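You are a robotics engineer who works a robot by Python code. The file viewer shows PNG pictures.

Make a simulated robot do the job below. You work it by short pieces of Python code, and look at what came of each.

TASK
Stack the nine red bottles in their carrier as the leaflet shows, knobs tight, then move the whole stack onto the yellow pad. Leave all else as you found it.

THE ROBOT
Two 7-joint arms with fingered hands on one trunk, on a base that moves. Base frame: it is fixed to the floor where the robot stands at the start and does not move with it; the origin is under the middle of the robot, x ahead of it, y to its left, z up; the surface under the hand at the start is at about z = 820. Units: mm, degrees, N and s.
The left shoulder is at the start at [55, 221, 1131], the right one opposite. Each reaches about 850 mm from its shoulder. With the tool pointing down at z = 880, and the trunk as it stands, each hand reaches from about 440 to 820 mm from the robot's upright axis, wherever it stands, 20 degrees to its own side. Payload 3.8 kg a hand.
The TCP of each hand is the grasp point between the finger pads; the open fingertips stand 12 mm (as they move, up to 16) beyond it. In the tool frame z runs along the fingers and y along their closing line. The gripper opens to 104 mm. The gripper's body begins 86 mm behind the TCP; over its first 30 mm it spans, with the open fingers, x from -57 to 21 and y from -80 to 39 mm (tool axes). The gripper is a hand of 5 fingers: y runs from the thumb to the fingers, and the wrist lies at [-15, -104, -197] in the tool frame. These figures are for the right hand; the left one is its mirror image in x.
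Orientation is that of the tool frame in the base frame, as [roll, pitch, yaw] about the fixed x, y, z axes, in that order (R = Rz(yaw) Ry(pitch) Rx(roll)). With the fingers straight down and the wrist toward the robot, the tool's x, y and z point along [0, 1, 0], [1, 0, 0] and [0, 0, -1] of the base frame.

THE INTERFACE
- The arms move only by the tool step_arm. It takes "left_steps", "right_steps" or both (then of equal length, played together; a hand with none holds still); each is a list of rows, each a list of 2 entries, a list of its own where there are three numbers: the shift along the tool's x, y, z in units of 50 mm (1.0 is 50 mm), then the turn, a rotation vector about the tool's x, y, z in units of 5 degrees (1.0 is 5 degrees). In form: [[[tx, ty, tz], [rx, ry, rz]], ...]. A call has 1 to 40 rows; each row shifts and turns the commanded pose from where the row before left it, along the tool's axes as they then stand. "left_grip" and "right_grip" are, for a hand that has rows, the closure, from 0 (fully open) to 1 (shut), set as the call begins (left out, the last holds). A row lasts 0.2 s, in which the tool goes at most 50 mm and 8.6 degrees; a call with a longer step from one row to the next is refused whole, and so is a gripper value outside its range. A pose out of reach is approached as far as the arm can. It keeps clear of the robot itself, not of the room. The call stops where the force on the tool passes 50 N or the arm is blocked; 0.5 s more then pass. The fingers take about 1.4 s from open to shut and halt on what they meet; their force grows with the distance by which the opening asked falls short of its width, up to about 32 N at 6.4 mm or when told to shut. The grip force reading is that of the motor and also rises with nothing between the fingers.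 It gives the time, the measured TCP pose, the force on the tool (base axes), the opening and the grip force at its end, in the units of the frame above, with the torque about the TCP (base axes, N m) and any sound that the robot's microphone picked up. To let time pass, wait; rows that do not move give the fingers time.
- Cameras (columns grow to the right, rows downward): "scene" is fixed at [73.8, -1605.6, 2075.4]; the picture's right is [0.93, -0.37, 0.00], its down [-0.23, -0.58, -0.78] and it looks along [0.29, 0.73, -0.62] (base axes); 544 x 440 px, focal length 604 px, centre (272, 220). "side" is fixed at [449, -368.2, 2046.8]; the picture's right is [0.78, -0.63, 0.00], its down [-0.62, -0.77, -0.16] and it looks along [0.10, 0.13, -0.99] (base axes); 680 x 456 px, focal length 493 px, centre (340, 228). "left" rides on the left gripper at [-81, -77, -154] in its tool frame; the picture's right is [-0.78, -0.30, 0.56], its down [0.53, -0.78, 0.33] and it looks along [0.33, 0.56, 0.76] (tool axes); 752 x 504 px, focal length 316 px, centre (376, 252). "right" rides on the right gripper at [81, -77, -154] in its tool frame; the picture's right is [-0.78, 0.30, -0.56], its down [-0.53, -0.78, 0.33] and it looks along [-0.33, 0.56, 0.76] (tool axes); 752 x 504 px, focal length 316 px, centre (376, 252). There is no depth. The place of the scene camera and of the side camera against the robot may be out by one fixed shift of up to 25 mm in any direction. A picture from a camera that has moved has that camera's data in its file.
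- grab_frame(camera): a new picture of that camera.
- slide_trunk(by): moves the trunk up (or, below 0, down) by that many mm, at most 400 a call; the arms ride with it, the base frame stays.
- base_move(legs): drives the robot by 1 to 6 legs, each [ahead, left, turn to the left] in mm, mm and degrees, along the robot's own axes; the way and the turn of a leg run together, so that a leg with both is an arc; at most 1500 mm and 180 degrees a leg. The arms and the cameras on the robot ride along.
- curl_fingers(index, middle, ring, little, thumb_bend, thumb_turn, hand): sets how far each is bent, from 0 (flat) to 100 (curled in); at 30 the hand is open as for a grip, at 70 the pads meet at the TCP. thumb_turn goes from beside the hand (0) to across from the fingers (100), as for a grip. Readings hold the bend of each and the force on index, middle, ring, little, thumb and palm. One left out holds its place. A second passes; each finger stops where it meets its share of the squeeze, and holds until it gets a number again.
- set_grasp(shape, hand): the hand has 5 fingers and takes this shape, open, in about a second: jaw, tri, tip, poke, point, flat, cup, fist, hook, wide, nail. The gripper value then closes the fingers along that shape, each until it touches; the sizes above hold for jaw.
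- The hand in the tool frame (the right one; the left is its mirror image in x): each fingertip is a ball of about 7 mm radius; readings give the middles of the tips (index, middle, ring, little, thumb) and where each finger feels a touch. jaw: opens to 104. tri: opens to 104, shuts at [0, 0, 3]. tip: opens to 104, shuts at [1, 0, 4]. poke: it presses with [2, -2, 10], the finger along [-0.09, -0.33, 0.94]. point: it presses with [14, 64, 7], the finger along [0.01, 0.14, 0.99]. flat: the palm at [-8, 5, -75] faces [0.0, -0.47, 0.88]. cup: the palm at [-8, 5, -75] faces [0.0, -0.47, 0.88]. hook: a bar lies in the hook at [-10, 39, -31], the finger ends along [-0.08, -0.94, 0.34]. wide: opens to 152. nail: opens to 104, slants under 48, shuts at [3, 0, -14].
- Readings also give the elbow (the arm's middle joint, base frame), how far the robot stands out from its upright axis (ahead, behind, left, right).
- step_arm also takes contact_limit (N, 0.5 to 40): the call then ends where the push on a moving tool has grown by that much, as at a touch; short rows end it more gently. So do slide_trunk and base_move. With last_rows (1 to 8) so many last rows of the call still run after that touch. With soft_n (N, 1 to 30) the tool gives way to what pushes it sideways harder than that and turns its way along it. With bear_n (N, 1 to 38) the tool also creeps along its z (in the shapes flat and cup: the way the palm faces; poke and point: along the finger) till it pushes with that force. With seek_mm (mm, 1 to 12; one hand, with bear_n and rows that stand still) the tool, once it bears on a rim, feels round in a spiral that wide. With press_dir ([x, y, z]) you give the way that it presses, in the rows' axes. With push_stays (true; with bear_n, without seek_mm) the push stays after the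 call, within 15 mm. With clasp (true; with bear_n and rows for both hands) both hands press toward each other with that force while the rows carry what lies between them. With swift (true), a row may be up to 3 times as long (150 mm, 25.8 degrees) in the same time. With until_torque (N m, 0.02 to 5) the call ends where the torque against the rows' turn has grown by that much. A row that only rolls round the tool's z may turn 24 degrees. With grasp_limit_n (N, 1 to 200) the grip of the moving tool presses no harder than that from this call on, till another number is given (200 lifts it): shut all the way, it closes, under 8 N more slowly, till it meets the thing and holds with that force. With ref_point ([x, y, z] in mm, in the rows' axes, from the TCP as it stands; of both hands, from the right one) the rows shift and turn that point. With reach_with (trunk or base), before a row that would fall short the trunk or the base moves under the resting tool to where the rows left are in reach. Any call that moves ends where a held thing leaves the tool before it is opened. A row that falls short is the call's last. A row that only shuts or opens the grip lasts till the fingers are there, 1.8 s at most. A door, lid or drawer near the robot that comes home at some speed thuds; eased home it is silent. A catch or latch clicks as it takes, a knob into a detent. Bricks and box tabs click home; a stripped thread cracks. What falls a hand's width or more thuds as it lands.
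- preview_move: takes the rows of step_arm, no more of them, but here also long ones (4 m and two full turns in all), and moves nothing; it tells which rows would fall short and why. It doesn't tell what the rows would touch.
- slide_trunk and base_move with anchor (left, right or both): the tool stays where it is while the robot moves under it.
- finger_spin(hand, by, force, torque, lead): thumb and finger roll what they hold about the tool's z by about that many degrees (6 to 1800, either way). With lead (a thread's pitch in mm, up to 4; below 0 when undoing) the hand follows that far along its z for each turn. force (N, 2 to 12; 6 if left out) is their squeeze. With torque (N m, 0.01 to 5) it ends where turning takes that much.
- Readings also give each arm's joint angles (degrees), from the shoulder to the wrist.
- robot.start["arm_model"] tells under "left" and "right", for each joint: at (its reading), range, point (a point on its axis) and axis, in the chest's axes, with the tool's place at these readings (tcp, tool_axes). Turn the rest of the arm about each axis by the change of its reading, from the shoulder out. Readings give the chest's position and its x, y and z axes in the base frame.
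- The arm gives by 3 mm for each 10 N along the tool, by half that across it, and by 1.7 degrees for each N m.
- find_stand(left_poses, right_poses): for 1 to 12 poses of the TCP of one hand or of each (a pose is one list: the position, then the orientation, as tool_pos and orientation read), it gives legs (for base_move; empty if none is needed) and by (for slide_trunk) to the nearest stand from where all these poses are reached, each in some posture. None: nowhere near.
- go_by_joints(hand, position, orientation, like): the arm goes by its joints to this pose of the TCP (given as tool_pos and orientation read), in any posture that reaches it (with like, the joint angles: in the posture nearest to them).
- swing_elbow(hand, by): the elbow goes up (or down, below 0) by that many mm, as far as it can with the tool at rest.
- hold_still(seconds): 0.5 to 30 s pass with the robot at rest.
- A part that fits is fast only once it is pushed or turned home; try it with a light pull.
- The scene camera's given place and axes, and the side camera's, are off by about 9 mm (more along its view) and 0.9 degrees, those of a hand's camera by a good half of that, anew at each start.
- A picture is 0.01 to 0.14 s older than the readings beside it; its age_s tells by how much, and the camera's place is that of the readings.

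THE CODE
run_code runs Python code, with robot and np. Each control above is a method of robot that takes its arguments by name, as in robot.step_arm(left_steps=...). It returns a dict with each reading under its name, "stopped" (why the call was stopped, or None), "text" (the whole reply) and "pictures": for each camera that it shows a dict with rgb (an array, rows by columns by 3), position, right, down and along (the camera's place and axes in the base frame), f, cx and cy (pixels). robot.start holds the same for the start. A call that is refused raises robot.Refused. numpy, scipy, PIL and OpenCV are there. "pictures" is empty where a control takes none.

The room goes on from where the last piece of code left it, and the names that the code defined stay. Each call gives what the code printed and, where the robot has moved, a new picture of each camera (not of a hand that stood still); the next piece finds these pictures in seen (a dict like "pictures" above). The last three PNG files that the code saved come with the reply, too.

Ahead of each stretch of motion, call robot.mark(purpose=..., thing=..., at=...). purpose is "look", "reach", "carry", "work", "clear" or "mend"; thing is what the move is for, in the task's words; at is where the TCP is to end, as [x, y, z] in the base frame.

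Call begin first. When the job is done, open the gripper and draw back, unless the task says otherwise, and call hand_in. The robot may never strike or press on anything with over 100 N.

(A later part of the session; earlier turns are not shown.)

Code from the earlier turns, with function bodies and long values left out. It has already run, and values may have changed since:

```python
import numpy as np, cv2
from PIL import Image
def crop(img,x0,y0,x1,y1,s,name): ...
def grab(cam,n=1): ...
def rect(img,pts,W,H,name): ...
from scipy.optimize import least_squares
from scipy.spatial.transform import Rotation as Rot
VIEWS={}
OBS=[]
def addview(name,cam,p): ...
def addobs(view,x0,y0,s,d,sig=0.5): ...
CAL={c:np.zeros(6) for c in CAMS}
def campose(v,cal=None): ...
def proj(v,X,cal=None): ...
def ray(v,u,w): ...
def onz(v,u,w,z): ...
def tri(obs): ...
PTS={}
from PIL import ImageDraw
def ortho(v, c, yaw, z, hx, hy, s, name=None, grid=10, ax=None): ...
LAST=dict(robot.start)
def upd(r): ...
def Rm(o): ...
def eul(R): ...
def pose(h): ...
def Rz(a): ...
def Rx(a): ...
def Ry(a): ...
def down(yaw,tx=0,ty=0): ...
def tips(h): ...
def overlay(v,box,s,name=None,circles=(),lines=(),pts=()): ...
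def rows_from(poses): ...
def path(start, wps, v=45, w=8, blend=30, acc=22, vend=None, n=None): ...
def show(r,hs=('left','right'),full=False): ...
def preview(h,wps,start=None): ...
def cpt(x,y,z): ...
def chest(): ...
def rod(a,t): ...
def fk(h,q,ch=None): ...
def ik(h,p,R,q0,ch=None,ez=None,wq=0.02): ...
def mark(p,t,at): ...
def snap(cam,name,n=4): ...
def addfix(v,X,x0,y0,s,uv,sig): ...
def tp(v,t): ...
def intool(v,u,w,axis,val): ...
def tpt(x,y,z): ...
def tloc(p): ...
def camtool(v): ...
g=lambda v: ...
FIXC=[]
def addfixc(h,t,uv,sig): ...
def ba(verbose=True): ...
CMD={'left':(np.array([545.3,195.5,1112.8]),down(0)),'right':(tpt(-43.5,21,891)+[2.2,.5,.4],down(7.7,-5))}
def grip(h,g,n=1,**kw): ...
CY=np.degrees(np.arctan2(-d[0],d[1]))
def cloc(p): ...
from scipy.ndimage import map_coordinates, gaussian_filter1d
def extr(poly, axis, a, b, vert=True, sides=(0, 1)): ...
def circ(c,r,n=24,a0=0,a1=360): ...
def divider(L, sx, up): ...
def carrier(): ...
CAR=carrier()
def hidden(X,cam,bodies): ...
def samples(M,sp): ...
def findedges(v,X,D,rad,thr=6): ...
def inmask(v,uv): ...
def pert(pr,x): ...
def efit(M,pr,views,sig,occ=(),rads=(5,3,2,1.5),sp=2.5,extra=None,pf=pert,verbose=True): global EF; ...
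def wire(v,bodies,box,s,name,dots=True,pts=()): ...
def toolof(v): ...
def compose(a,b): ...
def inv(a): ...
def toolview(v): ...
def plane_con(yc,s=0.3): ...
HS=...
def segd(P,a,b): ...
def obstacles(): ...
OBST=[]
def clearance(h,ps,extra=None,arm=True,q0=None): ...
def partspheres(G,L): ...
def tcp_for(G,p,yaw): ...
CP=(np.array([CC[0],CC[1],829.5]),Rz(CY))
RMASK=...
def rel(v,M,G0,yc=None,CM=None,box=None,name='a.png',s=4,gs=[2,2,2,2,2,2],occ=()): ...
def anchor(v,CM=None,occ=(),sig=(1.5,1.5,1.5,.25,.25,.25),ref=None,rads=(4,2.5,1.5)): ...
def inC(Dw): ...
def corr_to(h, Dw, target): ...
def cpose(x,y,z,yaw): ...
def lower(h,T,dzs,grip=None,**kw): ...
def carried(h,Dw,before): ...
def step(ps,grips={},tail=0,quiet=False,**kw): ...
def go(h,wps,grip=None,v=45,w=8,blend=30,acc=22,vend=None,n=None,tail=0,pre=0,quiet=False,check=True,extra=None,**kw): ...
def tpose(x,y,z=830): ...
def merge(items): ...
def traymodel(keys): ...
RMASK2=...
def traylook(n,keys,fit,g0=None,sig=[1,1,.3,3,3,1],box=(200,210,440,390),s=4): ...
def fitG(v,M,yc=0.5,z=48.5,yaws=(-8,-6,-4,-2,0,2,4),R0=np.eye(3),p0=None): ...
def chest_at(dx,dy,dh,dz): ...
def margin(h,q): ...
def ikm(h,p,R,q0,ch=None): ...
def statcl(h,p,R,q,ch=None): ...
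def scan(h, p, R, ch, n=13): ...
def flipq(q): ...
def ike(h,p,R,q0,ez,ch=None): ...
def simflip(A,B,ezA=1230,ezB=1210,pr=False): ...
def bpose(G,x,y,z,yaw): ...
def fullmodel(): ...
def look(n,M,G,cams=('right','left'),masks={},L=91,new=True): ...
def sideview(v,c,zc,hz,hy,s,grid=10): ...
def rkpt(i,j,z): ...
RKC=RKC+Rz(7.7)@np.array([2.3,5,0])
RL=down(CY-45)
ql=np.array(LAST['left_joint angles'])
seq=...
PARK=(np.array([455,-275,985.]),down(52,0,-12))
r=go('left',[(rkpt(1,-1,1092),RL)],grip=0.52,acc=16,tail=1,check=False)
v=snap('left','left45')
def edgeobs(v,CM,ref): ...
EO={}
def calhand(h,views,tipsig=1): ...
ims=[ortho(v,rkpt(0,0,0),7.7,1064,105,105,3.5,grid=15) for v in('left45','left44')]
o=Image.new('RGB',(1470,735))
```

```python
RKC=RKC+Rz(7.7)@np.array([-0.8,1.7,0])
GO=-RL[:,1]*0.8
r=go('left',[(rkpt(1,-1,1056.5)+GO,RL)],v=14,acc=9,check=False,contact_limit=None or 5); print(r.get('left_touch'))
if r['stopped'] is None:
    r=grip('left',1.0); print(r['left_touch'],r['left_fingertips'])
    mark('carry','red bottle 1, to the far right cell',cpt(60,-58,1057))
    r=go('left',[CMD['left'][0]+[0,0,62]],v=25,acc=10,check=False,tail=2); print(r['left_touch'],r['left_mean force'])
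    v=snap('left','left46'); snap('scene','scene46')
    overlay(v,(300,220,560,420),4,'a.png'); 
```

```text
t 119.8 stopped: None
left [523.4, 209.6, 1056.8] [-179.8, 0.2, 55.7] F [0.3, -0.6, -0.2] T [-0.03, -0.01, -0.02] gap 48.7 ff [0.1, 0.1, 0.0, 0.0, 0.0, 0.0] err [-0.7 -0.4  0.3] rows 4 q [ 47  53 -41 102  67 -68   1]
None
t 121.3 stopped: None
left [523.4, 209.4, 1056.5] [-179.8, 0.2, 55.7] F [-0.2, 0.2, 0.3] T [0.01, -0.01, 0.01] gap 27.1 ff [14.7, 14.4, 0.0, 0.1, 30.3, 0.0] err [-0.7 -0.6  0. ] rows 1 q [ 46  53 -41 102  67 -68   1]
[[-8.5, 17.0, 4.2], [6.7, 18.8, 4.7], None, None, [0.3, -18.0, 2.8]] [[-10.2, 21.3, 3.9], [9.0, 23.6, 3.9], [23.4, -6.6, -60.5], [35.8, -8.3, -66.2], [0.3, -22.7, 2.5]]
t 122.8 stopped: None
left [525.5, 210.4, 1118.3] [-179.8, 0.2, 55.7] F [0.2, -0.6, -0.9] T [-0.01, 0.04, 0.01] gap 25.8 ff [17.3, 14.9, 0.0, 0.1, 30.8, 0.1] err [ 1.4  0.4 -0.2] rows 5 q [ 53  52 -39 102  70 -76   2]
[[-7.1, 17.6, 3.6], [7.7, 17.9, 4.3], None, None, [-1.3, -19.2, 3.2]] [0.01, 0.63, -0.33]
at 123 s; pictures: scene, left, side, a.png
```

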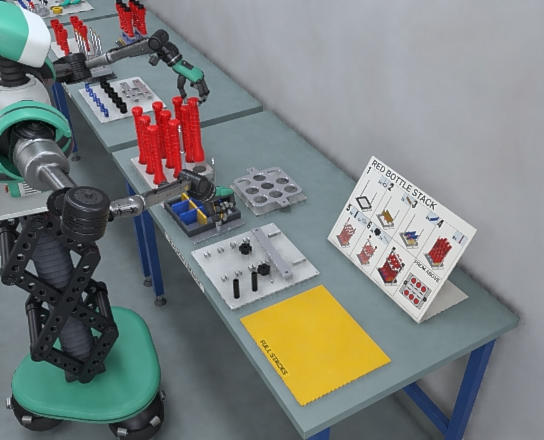

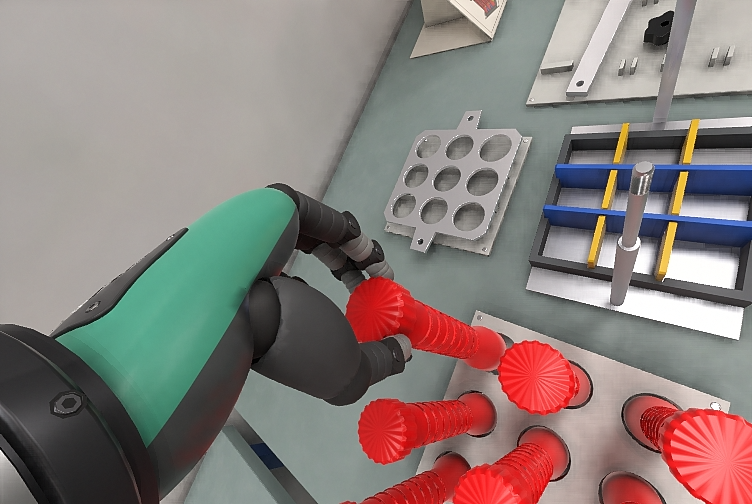

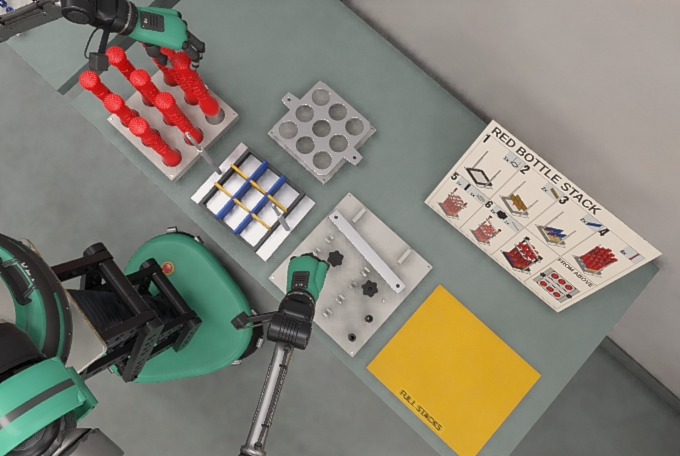

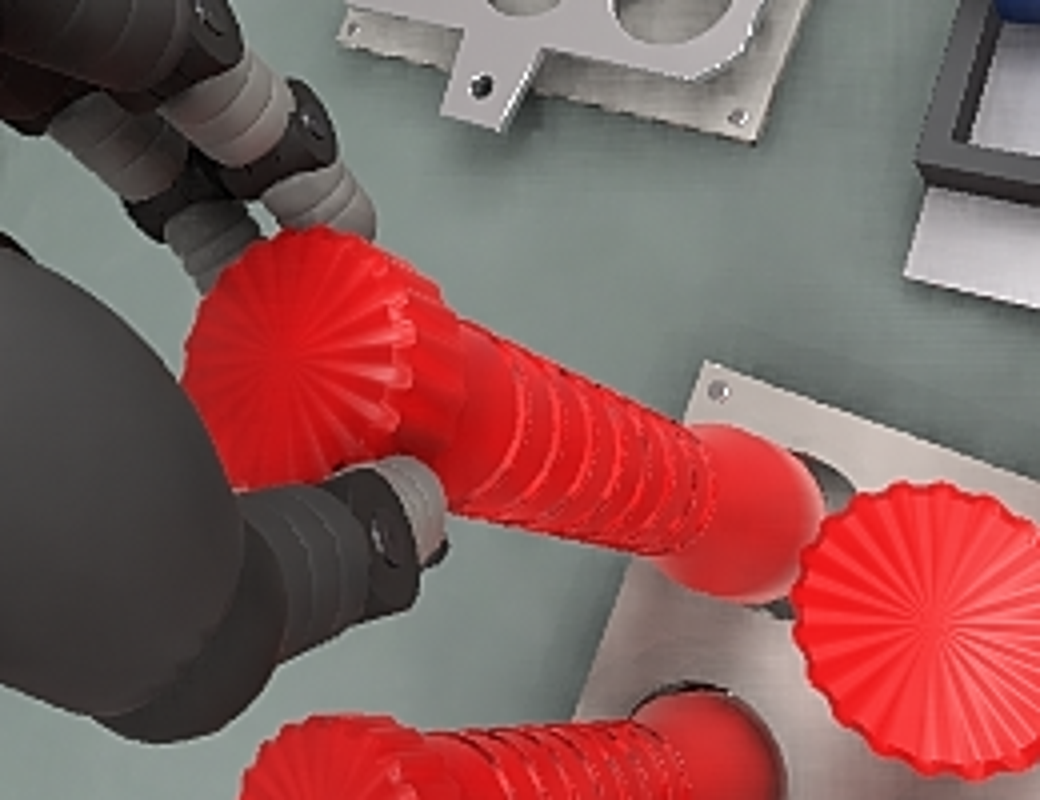

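```python
PROF=np.array([(0,20),(1,21.5),(3,22),(30,22),(36,21.3),(43,19),(50,16.3),(56,14.8),(62,14.5),(216,14.5),(216.1,19.3),(235,19.3)])
def silh(p,R,cam):
    # outline of a bottle standing on p: envelope of its rings; returns points, tangents, heights
    c=R.T@(cam-p); zs=np.concatenate([np.arange(1,62,2.),np.arange(62,216,8.),np.arange(217,235.1,3)]); rs=np.interp(zs,*PROF.T)
    ph=np.radians(np.arange(0,360,6.)); rho=np.hypot(c[0],c[1]); a0=np.arctan2(c[1],c[0]); P=[];D=[]
    for z,r in zip(zs,rs):
        dr=(np.interp(z+.5,*PROF.T)-np.interp(z-.5,*PROF.T)) if z<210 else 0
        k=(r+dr*(c[2]-z))/rho
        if abs(k)<1:
            for sgn in(1,-1):
                a=a0+sgn*np.arccos(k); P.append([r*np.cos(a),r*np.sin(a),z]); D.append([-np.sin(a),np.cos(a),0])
    for z,r in((2,21.8),(235,19.3)):
        for a in ph:
            f=(np.cos(a)*c[0]+np.sin(a)*c[1]-r)
            if (z<100 and f>0) or (z>100 and (f<0 or c[2]<z)): P.append([r*np.cos(a),r*np.sin(a),z]); D.append([-np.sin(a),np.cos(a),0])
    P=np.array(P); N=np.stack([P[:,0],P[:,1],0*P[:,0]],1); N/=np.linalg.norm(N,axis=1)[:,None]
    return P,N
def redness(v):
    V=VIEWS[v]
    if 'red' not in V:
        f=V['rgb'].astype(np.float32); V['red']=np.clip((f[...,0]-np.maximum(f[...,1],f[...,2]))/(f[...,0]+20),0,.6)*(np.abs(f[...,1]-f[...,2])<45)
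    return V['red']
def bsearch(v,X,Nw,rad):
    uv=proj(v,X); cp=campose(v)[0]; d=X-cp; d/=np.linalg.norm(d,axis=1)[:,None]
    n=proj(v,X+Nw*.5)-uv; n/=np.linalg.norm(n,axis=1)[:,None]
    s=np.arange(-rad-2,rad+2.01,.25); q=uv[:,None]+n[:,None]*s[None,:,None]-.5
    pr=map_coordinates(redness(v),[q[...,1],q[...,0]],order=1,mode='nearest'); g=-gaussian_filter1d(pr,3,axis=1,order=1)*4
    i=(g*np.exp(-.5*(s/rad)**2)*(np.abs(s)<=rad)).argmax(1); k=np.arange(len(X))
    ok=(g[k,i]>.12)&(pr[k,np.minimum(i+8,len(s)-1)]<.2)&(np.abs(s[i])<rad-.2)&inmask(v,uv)
    return uv+n*s[i][:,None],n,ok
def bpose2(x): 
    a=np.array([x[3]-x[0],x[4]-x[1],235.]); a/=np.linalg.norm(a); ax=np.cross([0,0,1],a); R=Rot.from_rotvec(ax).as_matrix(); return np.array(x[:3]),R
def bfit(views,foot,top,sig=(8,8,1,2,2),occ=(),rads=(10,6,3,2),verbose=True):
    x0=np.array([*foot,*top[:2]],float); x=x0.copy(); sig=np.array(sig,float); global BF
    for rad in rads:
        p,R=bpose2(x); BF=[]
        for v in views:
            cp=campose(v)[0]; P,N=silh(p,R,cp); X=p+P@R.T
            e,n,ok=bsearch(v,X,N@R.T,rad); ok&=~hidden(X,cp,list(occ))
            if VIEWS[v]['cam']=='left': ok&=~((P[:,2]>170)&(P[:,2]<234))
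            BF.append((v,P[ok],e[ok],n[ok]))
        def res(x):
            p,R=bpose2(x); return np.concatenate([((proj(v,p+P@R.T)-e)*n).sum(1)/.7 for v,P,e,n in BF if len(P)]+[(x-x0)/sig])
        s=least_squares(res,x,loss='soft_l1',f_scale=1); x=s.x
    nf=sum(int((b[1][:,2]<40).sum()) for b in BF)
    if verbose: print('bottle fit n',[len(b[1]) for b in BF],'foot pts',nf,'med',np.median(np.abs(s.fun))*.7//.01*.01,'sd',np.sqrt(np.diag(np.linalg.inv(s.jac.T@s.jac))).round(1))
    return x
def bdraw(v,xs,box,s,name,bodies=()):
    im=wire(v,list(bodies),box,s,name) if bodies else overlay(v,box,s); d=ImageDraw.Draw(im)
    for x in xs:
        p,R=bpose2(x); P,N=silh(p,R,campose(v)[0])
        for a,b in proj(v,p+P@R.T): d.rectangle([(a-box[0])*s-1,(b-box[1])*s-1,(a-box[0])*s+1,(b-box[1])*s+1],fill=(0,255,255))
    im.save(name)
BOT=np.array([[0,0,z,r] for z,r in[(8,20),(40,15),(70,15),(100,15),(130,15),(160,15),(185,18),(205,22),(220,22)]],float)
RACK={(i,j) for i in(-1,0,1) for j in(-1,0,1)}; CELLS={}
def setobst(skip=None): OBST[:]=[(f'b{i}{j}',rkpt(i,j,850),rkpt(i,j,1045),19.5) for i,j in RACK if (i,j)!=skip]+[(f'c{i}{j}',cpt(60*i,58*j,850),cpt(60*i,58*j,1045),19.5) for i,j in CELLS if (i,j)!=skip]
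LM=[(752-a,b) for a,b in[(405,300),(470,183),(530,195),(752,340),(752,504),(620,504),(513,374),(418,408),(385,385),(335,368),(335,335),(392,335)]]
def blook(n,cell,draw=True,cams=('left','right')):
    vs=[]; FM=fullmodel()
    for c in cams:
        v=snap(c,f'{c}{n}',2); VIEWS[v]['mask']=[LM] if c=='left' else [RMASK2]
        rd=cv2.dilate((redness(v)>.25).astype(np.uint8),np.ones((7,7),np.uint8)); cs,_=cv2.findContours(rd,cv2.RETR_EXTERNAL,cv2.CHAIN_APPROX_SIMPLE)
        VIEWS[v]['mask']=VIEWS[v]['mask']+[c_[:,0,:] for c_ in cs if len(c_)>8]
        anchor(v,FM,sig=(2,2,2,.3,.3,.3),rads=(5,3,1.5)); VIEWS[v]['mask']=VIEWS[v]['mask'][:1]; vs.append(v)
    p,R=toolof(vs[0]); top=p+R@[0,.3,-7.5]; foot=p+R@[0,.3,227.5]
    x=bfit(vs,foot,top,occ=[(FM,CP)]); f=cloc(x[:3]); t=cloc([x[3],x[4],0])
    print('foot-cell',(f-[60*cell[0],58*cell[1],829.5]).round(1),'top-cell',(t[:2]-[60*cell[0],58*cell[1]]).round(1),'tool',cloc(p).round(1))
    if draw: bdraw(vs[0],[x],(330,230,650,450),3,'a.png',[(FM,CP)])
    return x
RACK.discard((1,-1)); setobst()
r=go('left',[cpt(68,130,1119),cpt(60,40,1119),cpt(60,-58,1117)],v=42,acc=13,tail=2,extra=BOT)
x=blook(47,(1,-1)); bdraw('right47',[x],(100,0,460,200),3,'b.png')
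```

```text
clear {'rodL': (38, 4, 22), 'rodR': (52, 9, 22), 'b10': (36, 0, 22), 'b0-1': (29, 1, 22)}
t 125.5 stopped: None
left [534.7, -67.5, 1118.4] [-179.8, 0.2, 55.7] F [0.4, -0.3, 0.4] T [0.0, 0.01, -0.02] gap 25.3 ff [16.1, 16.8, 0.0, 0.1, 31.3, 0.0] err [ 0.5 -0.   1.4] rows 10 q [ 67  12 -57  87  47 -80  25]
left47 seen off by [2.37 0.26 0.31] [ 0.48 -0.82  0.04] n 1371
right47 seen off by [-0.32  0.36 -0.05] [ 0.17 -0.18  0.09] n 1040
bottle fit n [75, 56] foot pts 76 med 0.29 sd [0.2 0.2 0.3 0.4 0.2]
foot-cell [ 0.1  2.1 61.9] top-cell [1.7 1.8] tool [  63.   -56.8 1117.8]
at 126 s; pictures: scene, left, side, a.png, b.png
```

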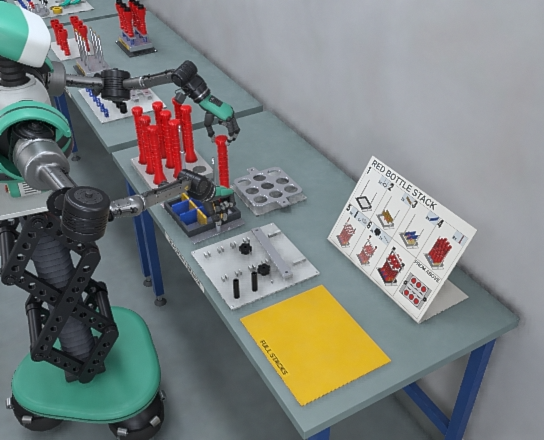

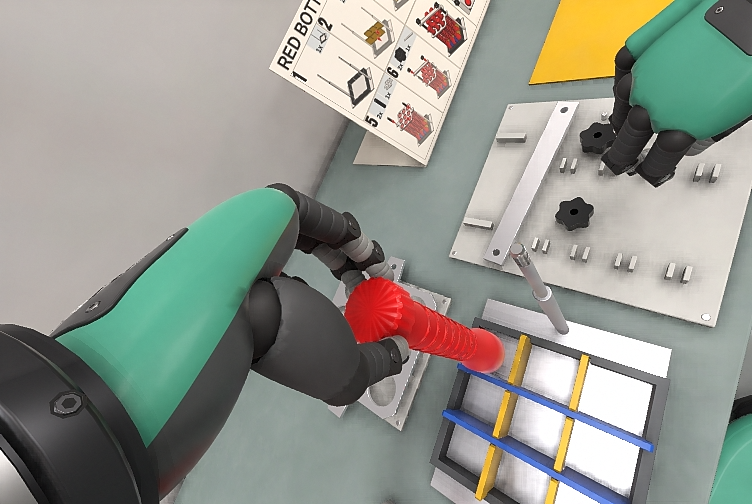

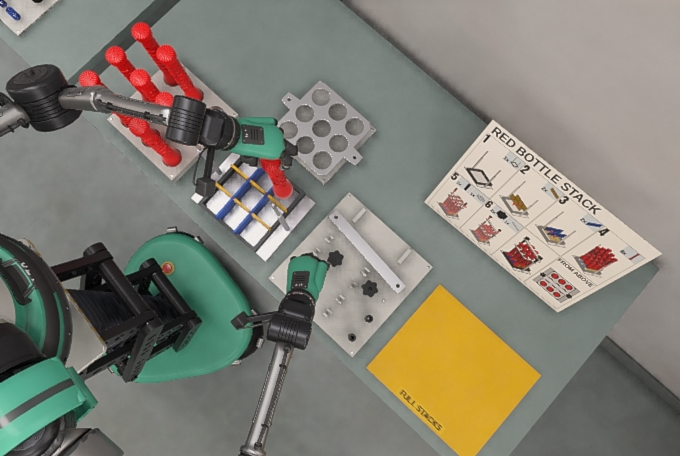

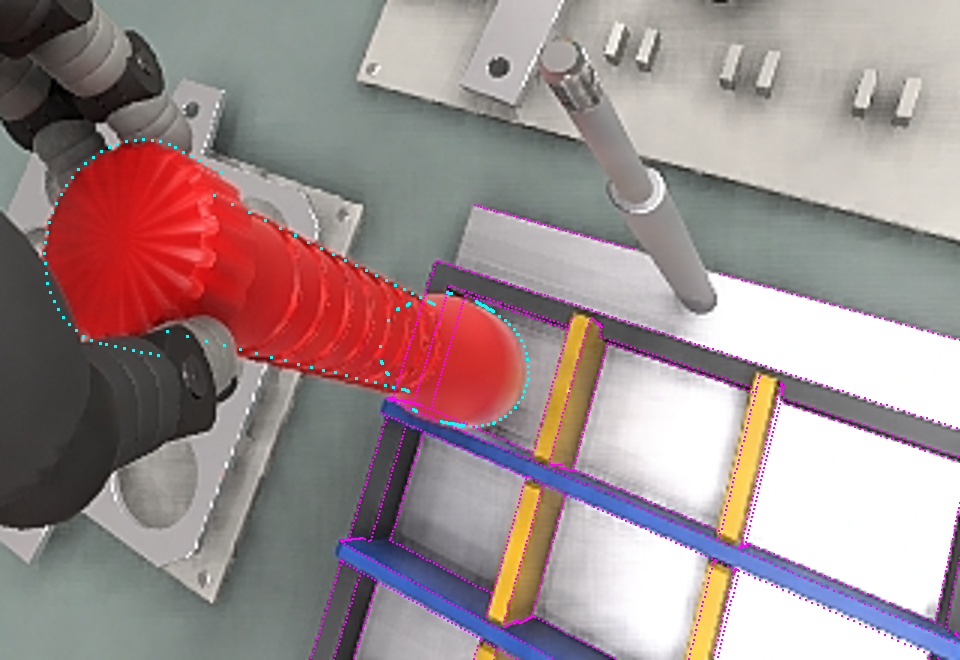

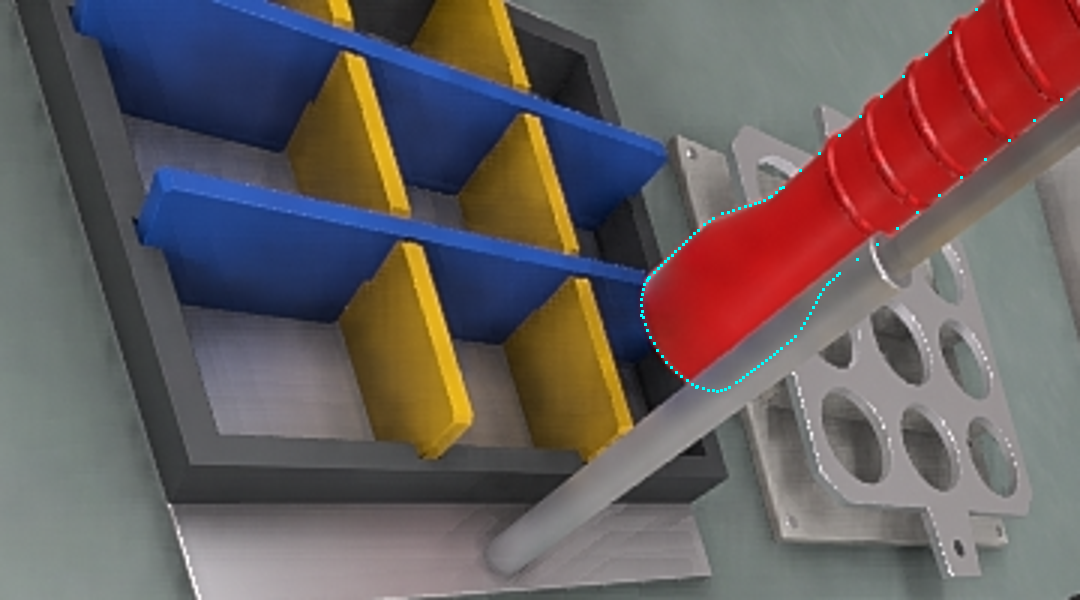

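```python
def bplace(x,cell,lim=2.5):
    tgt=cpt(60*cell[0],58*cell[1],829.5); d=tgt-x[:3]; h=-d[2]; d[2]=0
    T=(CMD['left'][0]+d,CMD['left'][1])
    dz=[3]+list(np.arange(8,h-6,5))+[h-4,h-2,h-.5,h+.8,h+2]
    r=lower('left',T,dz,contact_limit=lim)
    went=T[0][2]-CMD['left'][0][2]; print('went',round(went,1),'of',round(h,1)); return r,abs(went-h)<5
def brelease(cell,n):
    mark('clear',f'red bottle {n}',CMD['left'][0]+[0,0,28])
    r=go('left',[CMD['left'][0]+[0,0,28]],grip=0.54,pre=1,acc=14,check=False,quiet=True); CELLS[cell]=None; setobst(); return r
r,ok=bplace(x,(1,-1))
if ok:
    x=blook(48,(1,-1),draw=False)
    r=brelease((1,-1),1); print(r['stopped'],r['left_finger_gap'])
    v=snap('left','left49',2); VIEWS[v]['mask']=[LM]; v2=snap('right','right49',2); VIEWS[v2]['corr']=VIEWS['right48']['corr']
    anchor(v,fullmodel(),rads=(5,3,1.5))
    x=bfit([v,v2],cpt(60,-58,829.5),cpt(60,-58,0),sig=(4,4,.2,4,4),occ=[(fullmodel(),CP)]); print(cloc(x[:3]),cloc([x[3],x[4],0]))
    bdraw(v,[x],(330,230,650,450),3,'a.png',[(fullmodel(),CP)])
```

```text
t 129.3 stopped: stopped in row 16 (left hand): the force on the tool changed by as much as was asked; the commanded pose now lies on the row's line, as far along as the tool got
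left [534.3, -68.6, 1056.7] [-179.8, 0.2, 55.7] F [-0.5, 0.6, 1.5] T [0.0, -0.01, 0.02] gap 24.8 ff [16.1, 17.2, 0.0, 0.1, 31.7, 0.0] err [-0.2  0.9  3.6] rows 16 q [ 62  14 -61  86  43 -74  26]
went 60.3 of 61.9
left48 seen off by [ 2.21 -0.59  0.48] [ 0.46 -0.89 -0.04] n 1232
right48 seen off by [-0.44  0.38  0.1 ] [ 0.15 -0.19  0.11] n 1037
bottle fit n [50, 32] foot pts 20 med 0.47000000000000003 sd [0.6 0.2 0.5 0.5 0.2]
foot-cell [0.4 1.2 2.5] top-cell [0.6 0.3] tool [  63.2  -58.5 1056.4]
None 48.0
left49 seen off by [1.25 1.45 1.7 ] [ 0.46 -0.69 -0.01] n 1387
bottle fit n [60, 31] foot pts 19 med 0.37 sd [0.6 0.3 0.3 0.3 0.2]
[ 59.08 -56.98 829.76] [ 62.78 -55.44   0.  ]
at 131 s; pictures: scene, left, side, a.png
```

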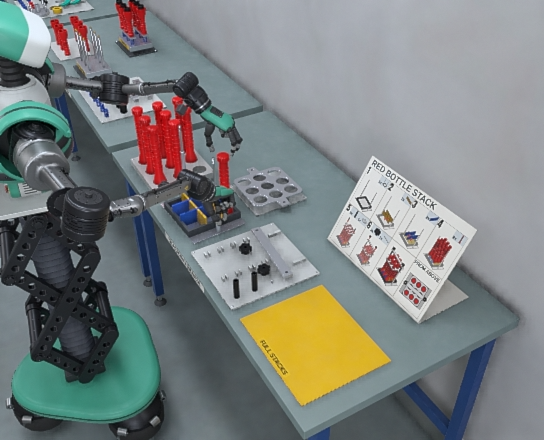

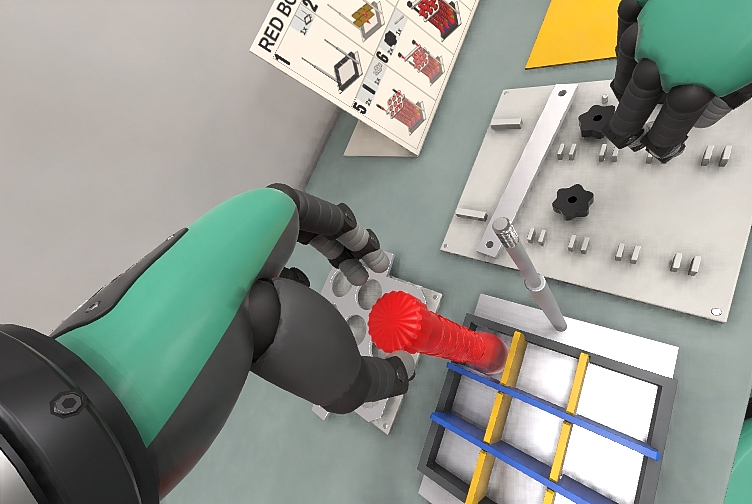

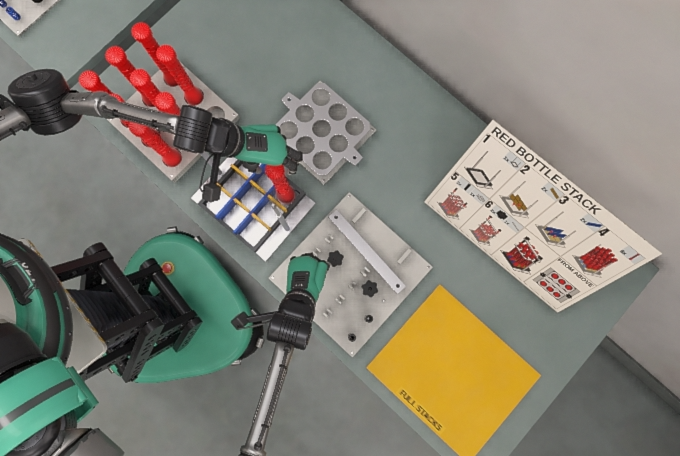

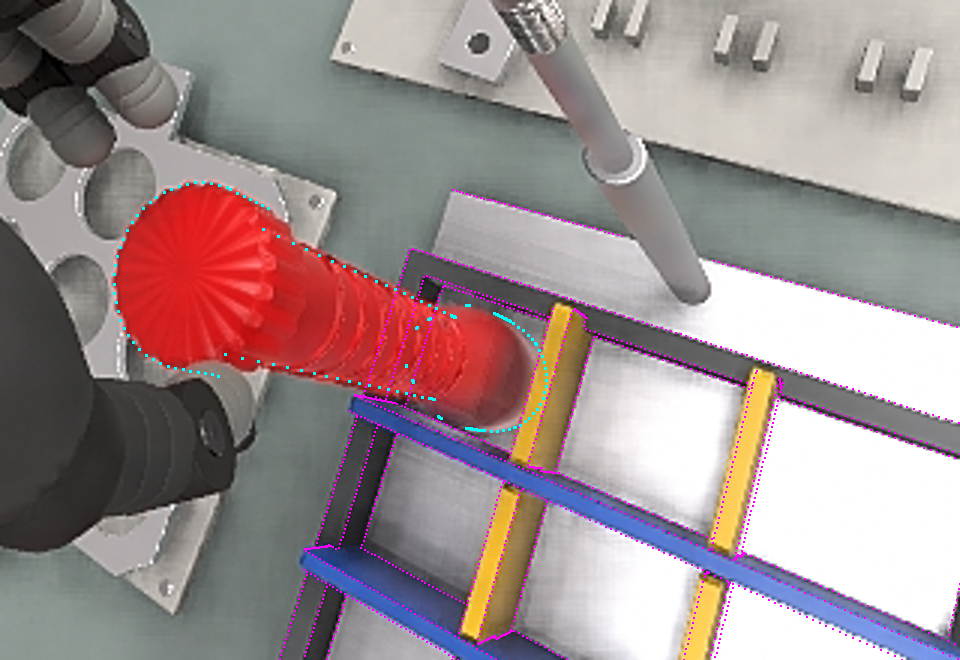

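```python
def bpick(ij,n):
    tgt=rkpt(*ij,1056.5)+GO; mark('reach',f'red bottle {n}',tgt); setobst(skip=ij)
    p0=CMD['left'][0]; a=cloc(p0); b=cloc(tgt); u=np.clip((112.5-a[1])/(b[1]-a[1]),.15,.8); m=p0+(tgt-p0)*u
    zm=1132 if abs(cloc(m)[0])<75 else 1100
    d=(tgt-p0)[:2]; d=np.append(d/np.linalg.norm(d),0)
    wps=[np.array([m[0],m[1],zm])-d*min(45,u*np.linalg.norm(tgt-p0)*.8),np.array([m[0],m[1],zm])+d*35,np.array([tgt[0],tgt[1],1100.]),tgt]
    r=go('left',wps,v=46,blend=22,acc=12,quiet=True); print('at bottle',r['stopped'],(pose('left')[0]-tgt).round(1),r['left_finger forces'])
    assert r['stopped'] is None and max(r['left_finger forces'])<1
    r=grip('left',1.0,quiet=True); print('grip',r['left_finger_gap'],r['left_finger forces'],r.get('left_touch'))
    assert 20<r['left_finger_gap']<36
    RACK.discard(ij); setobst()
def bcarry(cell,via,n):
    mark('carry',f'red bottle {n}, to its cell',cpt(60*cell[0],58*cell[1],1057)); p0=CMD['left'][0]
    wps=[p0+[0,0,58]]+[cpt(a,b,1119) for a,b in via]+[cpt(60*cell[0]-1,58*cell[1]-1,1116)]
    return go('left',wps,v=42,acc=12,blend=24,tail=2,extra=BOT)
bpick((-1,-1),2); r=bcarry((0,-1),[(-58,112),(-12,10)],2)
x=blook(50,(0,-1))
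```

```text
Traceback (most recent call last):
  File "code83", line 17, in <module>
    bpick((-1,-1),2); r=bcarry((0,-1),[(-58,112),(-12,10)],2)
    ~~~~~^^^^^^^^^^^
  File "code83", line 8, in bpick
    r=go('left',wps,v=46,blend=22,acc=12,quiet=True); print('at bottle',r['stopped'],(pose('left')[0]-tgt).round(1),r['left_finger forces'])
  File "code32", line 31, in go
    assert all(k=='ik' or x[0]>4 for k,x in cl.items()),cl
           ~~~^^^^^^^^^^^^^^^^^^^^^^^^^^^^^^^^^^^^^^^^^
AssertionError: {'rodL': (-2, 6, 0), 'rodR': (57, 0, 8), 'b00': (47, 11, 6), 'b-10': (37, 11, 9), 'b0-1': (26, 11, 1), 'c1-1': (3, 0, 0)}
at 131 s; pictures: none, as the robot has not moved
```

```python
HS0=HS.copy()
HSB=np.vstack([[[s*9,32,4,9] for s in(1,-1)],[[s*9,41,-9,9] for s in(1,-1)],[[s*9,44,-35,10] for s in(1,-1)],[[0,-33,3,10],[0,-36,-15,11],[5,-40,-50,22]],HS0[3:8],HS0[10:]])
HS=HSB
def bpick(ij,n,dry=False):
    tgt=rkpt(*ij,1056.5)+GO; setobst(skip=ij)
    p0=CMD['left'][0]; a=cloc(p0); b=cloc(tgt)
    def aty(y,z): u=np.clip((y-a[1])/(b[1]-a[1]),0,1); m=p0+(tgt-p0)*u; return np.array([m[0],m[1],z])
    zm=1134 if abs(cloc(aty(112.5,0))[0])<80 else 1102
    wps=[aty(max(a[1]+3,min(55,a[1]+90)),zm),aty(178,zm),np.array([tgt[0],tgt[1],1104.]),tgt]
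    if dry: print(clearance('left',path(CMD['left'],wps,v=46,blend=22,acc=12))); return
    mark('reach',f'red bottle {n}',tgt)
    r=go('left',wps,v=46,blend=22,acc=12,quiet=True); print('at bottle',r['stopped'],(pose('left')[0]-tgt).round(1),r['left_finger forces'])
    assert r['stopped'] is None and max(r['left_finger forces'])<1
    r=grip('left',1.0,quiet=True); print('grip',r['left_finger_gap'],r['left_finger forces'],r.get('left_touch'))
    assert 20<r['left_finger_gap']<36
    RACK.discard(ij); setobst()
bpick((-1,-1),2,dry=True)
bpick((-1,-1),2); r=bcarry((0,-1),[(-58,112),(-12,10)],2)
x=blook(50,(0,-1))
```

```text
{'rodL': (6, 6, 0), 'rodR': (59, 0, 8), 'b00': (47, 11, 12), 'b-10': (29, 11, 6), 'b0-1': (20, 11, 1), 'c1-1': (19, 1, 0)}
at bottle None [ 1.  -0.1  2.4] [0.1, 0.1, 0.0, 0.0, 0.0, 0.0]
grip 27.7 [11.9, 8.9, 0.0, 0.0, 20.3, 0.1] [[-8.5, 18.2, 3.9], [7.0, 16.3, 4.4], None, None, [-0.8, -20.1, 3.5]]
clear {'rodL': (11, 5, 1), 'rodR': (13, 11, 0), 'b00': (48, 0, 12), 'b-10': (30, 0, 6), 'b0-1': (21, 0, 1), 'c1-1': (20, 11, 26)}
t 138.7 stopped: None
left [474.4, -80.0, 1116.5] [-179.9, -0.1, 55.7] F [-0.1, -0.2, -0.3] T [0.0, 0.0, 0.02] gap 26.6 ff [13.9, 9.1, 0.0, 0.0, 22.1, 0.0] err [ 0.  -0.3  0.5] rows 12 q [ 64  14 -58 100  43 -86  34]
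left50 seen off by [2.39 0.07 0.73] [ 0.47 -0.42  0.17] n 1319
right50 seen off by [-0.5   0.16  0.28] [ 0.11 -0.14  0.15] n 811
bottle fit n [80, 82] foot pts 92 med 0.41000000000000003 sd [0.1 0.2 0.3 0.3 0.2]
foot-cell [-6.  -0.1 56.5] top-cell [-4.4 -0.8] tool [  -0.4  -56.3 1116. ]
at 139 s; pictures: scene, left, side, a.png
```

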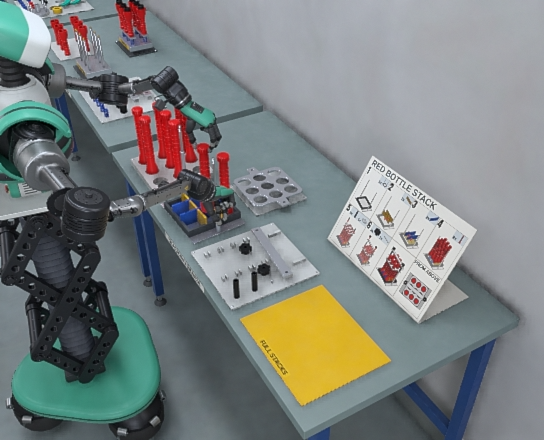

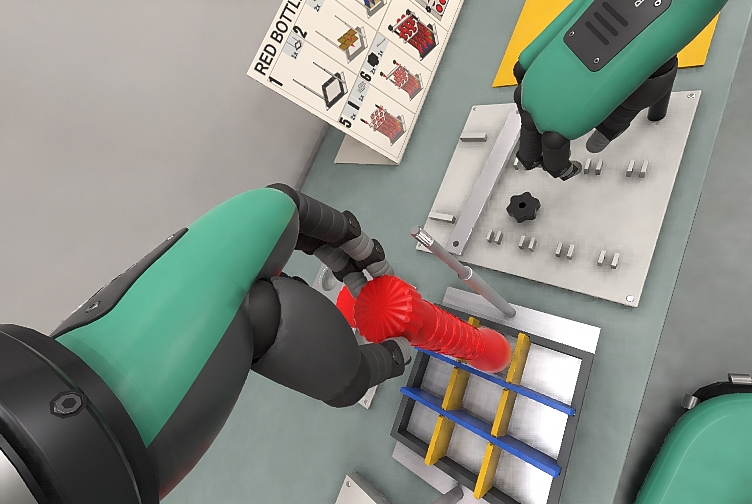

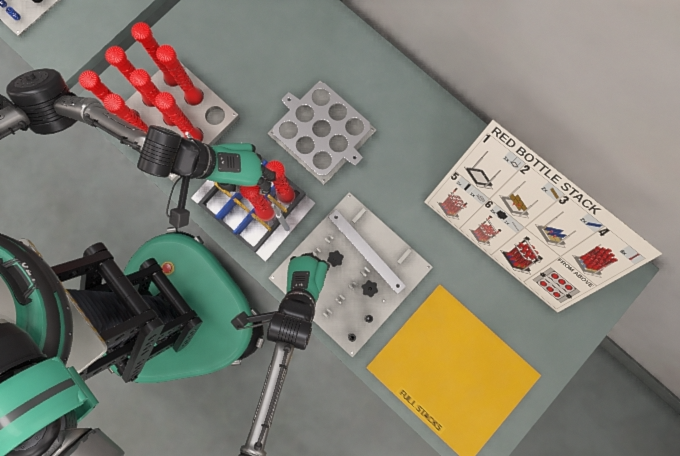

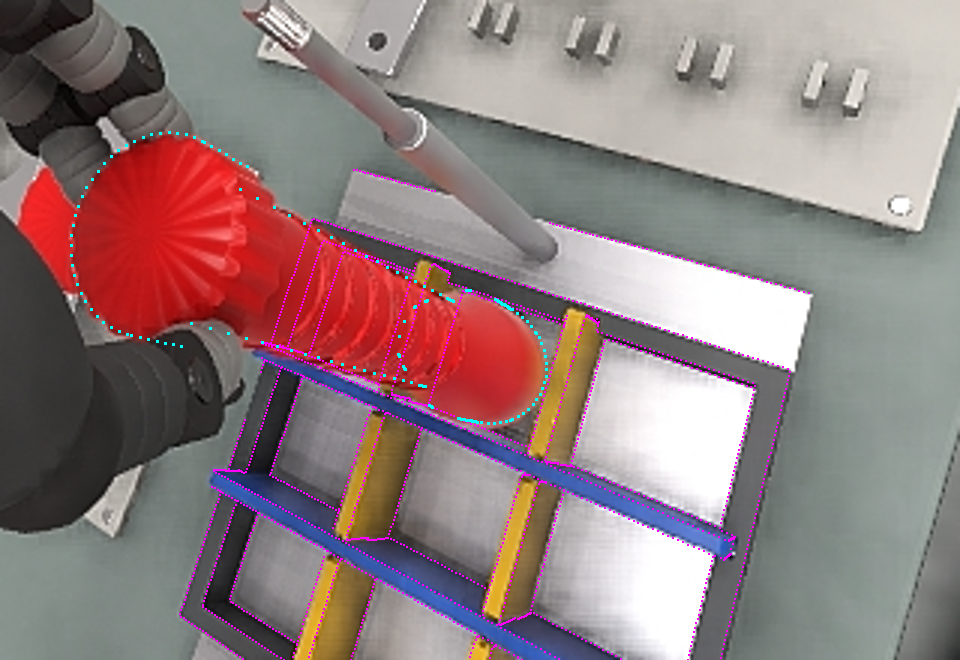

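```python
def bplace(x,cell,lim=2.5):
    tgt=cpt(60*cell[0],58*cell[1],829.5); d=tgt-x[:3]; h=-d[2]; d[2]=0; p0,R=CMD['left']; T=(p0+d,R)
    ps=[CMD['left']]+([(p0+d*.6-[0,0,.5],R),(p0+d-[0,0,2.5],R)] if np.linalg.norm(d)>3 else [(p0+d-[0,0,2.5],R)])
    ps+=[(T[0]-[0,0,z],R) for z in list(np.arange(7,h-6,5))+[h-4.5,h-2.5,h-1,h+.3,h+1.6,h+3,h+4]]
    r=step({'left':ps},contact_limit=lim,quiet=True)
    went=T[0][2]-CMD['left'][0][2]; print('went',round(went,1),'of',round(h,1),r['stopped'] and r['stopped'][:20],r['left_ft_force']); return r,abs(went-h)<5 and r['stopped'] is not None
def bpick(ij,n,dry=False):
    tgt=rkpt(*ij,1056)+GO; setobst(skip=ij)
    p0=CMD['left'][0]; a=cloc(p0); b=cloc(tgt)
    def aty(y,z): u=np.clip((y-a[1])/(b[1]-a[1]),0,1); m=p0+(tgt-p0)*u; return np.array([m[0],m[1],z])
    zm=1138 if abs(cloc(aty(112.5,0))[0])<80 else 1102
    wps=[aty(max(a[1]+3,min(50,a[1]+90)),zm),aty(185,zm),np.array([tgt[0],tgt[1],1104.]),tgt]
    if dry: print(clearance('left',path(CMD['left'],wps,v=46,blend=22,acc=12))); return
    mark('reach',f'red bottle {n}',tgt)
    r=go('left',wps,v=46,blend=22,acc=12,quiet=True,tail=1); print('at bottle',r['stopped'],(pose('left')[0]-tgt).round(1),r['left_finger forces'])
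    assert r['stopped'] is None and max(r['left_finger forces'])<1
    r=grip('left',1.0,quiet=True); print('grip',r['left_finger_gap'],r['left_finger forces'],r.get('left_touch'))
    assert 20<r['left_finger_gap']<36
    RACK.discard(ij); setobst()
def bcarry(cell,via,n):
    mark('carry',f'red bottle {n}, to its cell',cpt(60*cell[0],58*cell[1],1057)); p0=CMD['left'][0]
    wps=[p0+[0,0,62]]+[cpt(a,b,1122) for a,b in via]+[cpt(60*cell[0],58*cell[1]-1,1119)]
    return go('left',wps,v=42,acc=12,blend=24,tail=2,extra=BOT)
def bfinish(x,cell,n,k):
    r,ok=bplace(x,cell); assert ok
    x=blook(k,cell,draw=False); assert np.linalg.norm((cloc(x[:3])-[60*cell[0],58*cell[1],0])[:2])<3
    r=brelease(cell,n); assert r['stopped'] is None
bfinish(x,(0,-1),2,51)
bpick((0,-1),3); r=bcarry((-1,-1),[(-58,125),(-60,40)],3)
x=blook(52,(-1,-1))
```

```text
went 55.6 of 56.5 stopped in row 18 (l [-0.3, -0.6, 1.3]
left51 seen off by [ 1.77 -0.39 -0.6 ] [ 0.4  -0.38  0.12] n 1270
right51 seen off by [-0.55  0.2   0.29] [ 0.11 -0.18  0.12] n 813
bottle fit n [62, 41] foot pts 30 med 0.64 sd [0.3 0.2 0.5 0.4 0.2]
foot-cell [3.9 0.4 1.7] top-cell [ 2.5 -0.3] tool [   6.8  -56.8 1060. ]
Traceback (most recent call last):
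  File "code85", line 29, in <module>
    bfinish(x,(0,-1),2,51)
    ~~~~~~~^^^^^^^^^^^^^^^
  File "code85", line 27, in bfinish
    x=blook(k,cell,draw=False); assert np.linalg.norm((cloc(x[:3])-[60*cell[0],58*cell[1],0])[:2])<3
                                       ^^^^^^^^^^^^^^^^^^^^^^^^^^^^^^^^^^^^^^^^^^^^^^^^^^^^^^^^^^^^^
AssertionError
at 143 s; pictures: scene, left, side
```

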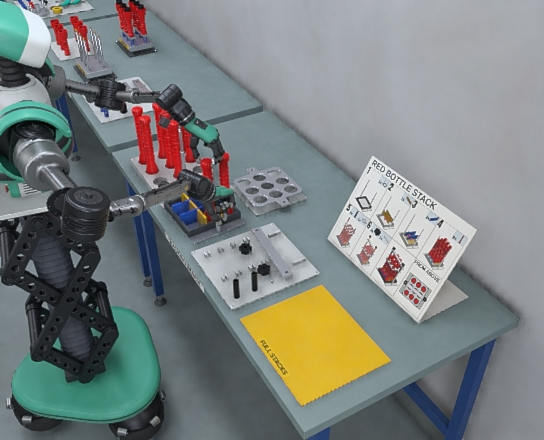

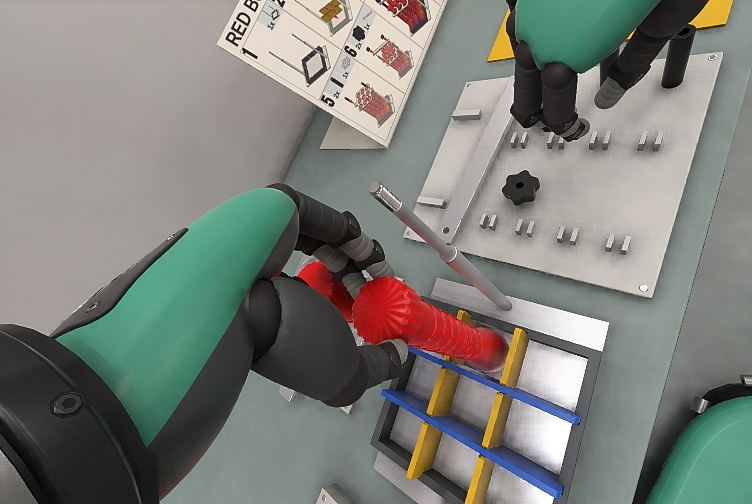

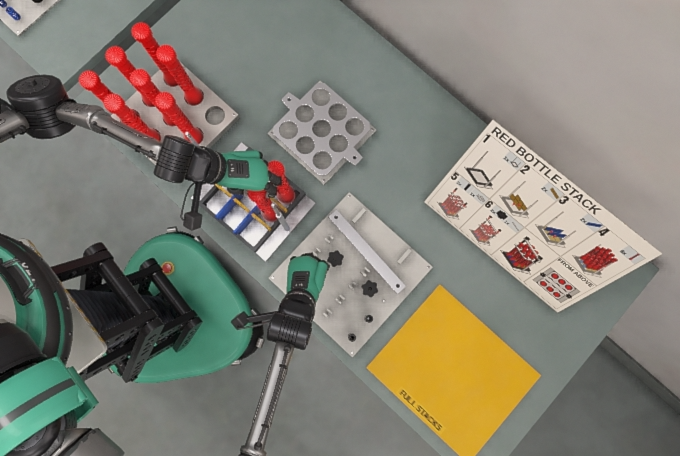

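```python
import inspect
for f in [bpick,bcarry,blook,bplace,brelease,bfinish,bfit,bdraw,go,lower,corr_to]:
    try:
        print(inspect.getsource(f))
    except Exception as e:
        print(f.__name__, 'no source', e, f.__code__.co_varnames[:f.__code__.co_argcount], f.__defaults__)
print(RACK, CELLS)
```

```text
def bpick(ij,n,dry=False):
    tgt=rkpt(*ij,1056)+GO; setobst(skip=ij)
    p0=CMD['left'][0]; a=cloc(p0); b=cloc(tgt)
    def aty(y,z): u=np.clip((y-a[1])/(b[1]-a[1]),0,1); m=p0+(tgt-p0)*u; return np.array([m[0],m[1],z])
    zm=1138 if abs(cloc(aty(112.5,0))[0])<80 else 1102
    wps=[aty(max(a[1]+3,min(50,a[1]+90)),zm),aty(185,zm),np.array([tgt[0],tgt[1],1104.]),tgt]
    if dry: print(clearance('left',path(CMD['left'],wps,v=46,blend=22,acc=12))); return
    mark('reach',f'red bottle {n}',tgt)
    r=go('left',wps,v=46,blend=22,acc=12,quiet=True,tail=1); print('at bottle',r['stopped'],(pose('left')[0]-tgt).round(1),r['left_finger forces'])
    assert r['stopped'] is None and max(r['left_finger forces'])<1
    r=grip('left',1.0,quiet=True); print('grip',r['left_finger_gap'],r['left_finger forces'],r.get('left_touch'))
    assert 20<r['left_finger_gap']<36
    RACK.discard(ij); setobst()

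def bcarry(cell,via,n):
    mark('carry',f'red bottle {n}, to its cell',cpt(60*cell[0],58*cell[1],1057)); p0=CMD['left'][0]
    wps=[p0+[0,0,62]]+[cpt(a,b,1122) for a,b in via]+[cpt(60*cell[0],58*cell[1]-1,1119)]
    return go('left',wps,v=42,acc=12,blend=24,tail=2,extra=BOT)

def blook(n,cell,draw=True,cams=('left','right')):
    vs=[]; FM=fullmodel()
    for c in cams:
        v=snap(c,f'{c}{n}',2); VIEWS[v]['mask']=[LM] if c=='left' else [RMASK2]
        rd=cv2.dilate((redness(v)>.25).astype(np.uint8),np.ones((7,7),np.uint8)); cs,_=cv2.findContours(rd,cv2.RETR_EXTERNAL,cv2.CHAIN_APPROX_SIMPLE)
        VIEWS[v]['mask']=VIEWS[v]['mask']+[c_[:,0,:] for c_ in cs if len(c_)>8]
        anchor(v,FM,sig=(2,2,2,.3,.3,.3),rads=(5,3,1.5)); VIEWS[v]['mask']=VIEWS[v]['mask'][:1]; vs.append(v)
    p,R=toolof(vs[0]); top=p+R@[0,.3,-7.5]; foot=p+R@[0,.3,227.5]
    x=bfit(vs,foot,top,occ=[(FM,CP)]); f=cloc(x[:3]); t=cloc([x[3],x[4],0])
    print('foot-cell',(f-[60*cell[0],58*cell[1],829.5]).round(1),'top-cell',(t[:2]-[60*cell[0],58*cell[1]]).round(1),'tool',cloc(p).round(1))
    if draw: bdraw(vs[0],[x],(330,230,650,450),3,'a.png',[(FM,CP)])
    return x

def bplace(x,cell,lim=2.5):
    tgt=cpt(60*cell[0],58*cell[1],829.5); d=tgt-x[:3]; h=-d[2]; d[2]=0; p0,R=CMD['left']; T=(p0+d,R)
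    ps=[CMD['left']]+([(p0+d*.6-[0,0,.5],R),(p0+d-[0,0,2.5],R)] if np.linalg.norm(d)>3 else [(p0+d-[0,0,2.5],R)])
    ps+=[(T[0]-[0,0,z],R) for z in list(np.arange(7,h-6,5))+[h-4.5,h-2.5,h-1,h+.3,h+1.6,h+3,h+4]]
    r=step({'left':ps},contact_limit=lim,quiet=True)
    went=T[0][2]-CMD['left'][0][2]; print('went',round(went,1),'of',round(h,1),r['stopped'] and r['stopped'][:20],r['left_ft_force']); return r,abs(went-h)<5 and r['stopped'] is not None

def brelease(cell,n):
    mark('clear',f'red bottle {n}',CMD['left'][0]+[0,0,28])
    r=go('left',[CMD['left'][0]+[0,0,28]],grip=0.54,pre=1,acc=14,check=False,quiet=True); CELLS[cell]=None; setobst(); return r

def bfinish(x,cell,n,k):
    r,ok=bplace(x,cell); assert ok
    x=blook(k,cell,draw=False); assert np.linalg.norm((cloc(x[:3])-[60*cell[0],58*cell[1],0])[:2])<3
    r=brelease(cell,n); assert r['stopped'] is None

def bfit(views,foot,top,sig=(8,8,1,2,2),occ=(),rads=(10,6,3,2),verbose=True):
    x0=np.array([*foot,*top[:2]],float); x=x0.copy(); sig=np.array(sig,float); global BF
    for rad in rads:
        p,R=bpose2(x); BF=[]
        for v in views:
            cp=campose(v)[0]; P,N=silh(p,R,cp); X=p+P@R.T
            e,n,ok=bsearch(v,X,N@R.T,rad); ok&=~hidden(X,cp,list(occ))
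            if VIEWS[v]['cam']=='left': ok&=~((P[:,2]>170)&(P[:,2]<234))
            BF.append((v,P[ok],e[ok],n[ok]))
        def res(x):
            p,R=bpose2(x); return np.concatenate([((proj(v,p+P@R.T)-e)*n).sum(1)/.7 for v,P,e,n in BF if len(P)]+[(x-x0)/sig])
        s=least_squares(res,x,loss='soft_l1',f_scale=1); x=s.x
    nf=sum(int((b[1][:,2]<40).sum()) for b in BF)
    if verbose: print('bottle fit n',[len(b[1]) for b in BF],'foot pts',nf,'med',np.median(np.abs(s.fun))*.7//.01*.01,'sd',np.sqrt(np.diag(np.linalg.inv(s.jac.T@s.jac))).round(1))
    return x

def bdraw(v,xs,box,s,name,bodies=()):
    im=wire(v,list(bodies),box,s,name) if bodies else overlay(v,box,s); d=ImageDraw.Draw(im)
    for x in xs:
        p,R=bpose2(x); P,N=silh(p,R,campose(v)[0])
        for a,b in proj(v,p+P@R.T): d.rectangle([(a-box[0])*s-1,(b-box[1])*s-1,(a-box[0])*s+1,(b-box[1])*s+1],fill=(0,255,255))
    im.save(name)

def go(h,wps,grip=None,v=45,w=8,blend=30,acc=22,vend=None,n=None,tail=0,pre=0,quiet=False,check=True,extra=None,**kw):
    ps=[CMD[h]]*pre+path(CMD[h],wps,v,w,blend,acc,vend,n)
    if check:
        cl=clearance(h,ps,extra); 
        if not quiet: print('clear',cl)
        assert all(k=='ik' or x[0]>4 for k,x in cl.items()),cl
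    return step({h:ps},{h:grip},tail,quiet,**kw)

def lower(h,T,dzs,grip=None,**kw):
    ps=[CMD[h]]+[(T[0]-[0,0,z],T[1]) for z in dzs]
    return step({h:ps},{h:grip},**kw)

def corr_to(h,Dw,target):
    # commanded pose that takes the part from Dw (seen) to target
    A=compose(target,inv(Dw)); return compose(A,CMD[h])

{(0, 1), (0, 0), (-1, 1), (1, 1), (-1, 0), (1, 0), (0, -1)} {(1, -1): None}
at 143 s; pictures: none, as the robot has not moved
```

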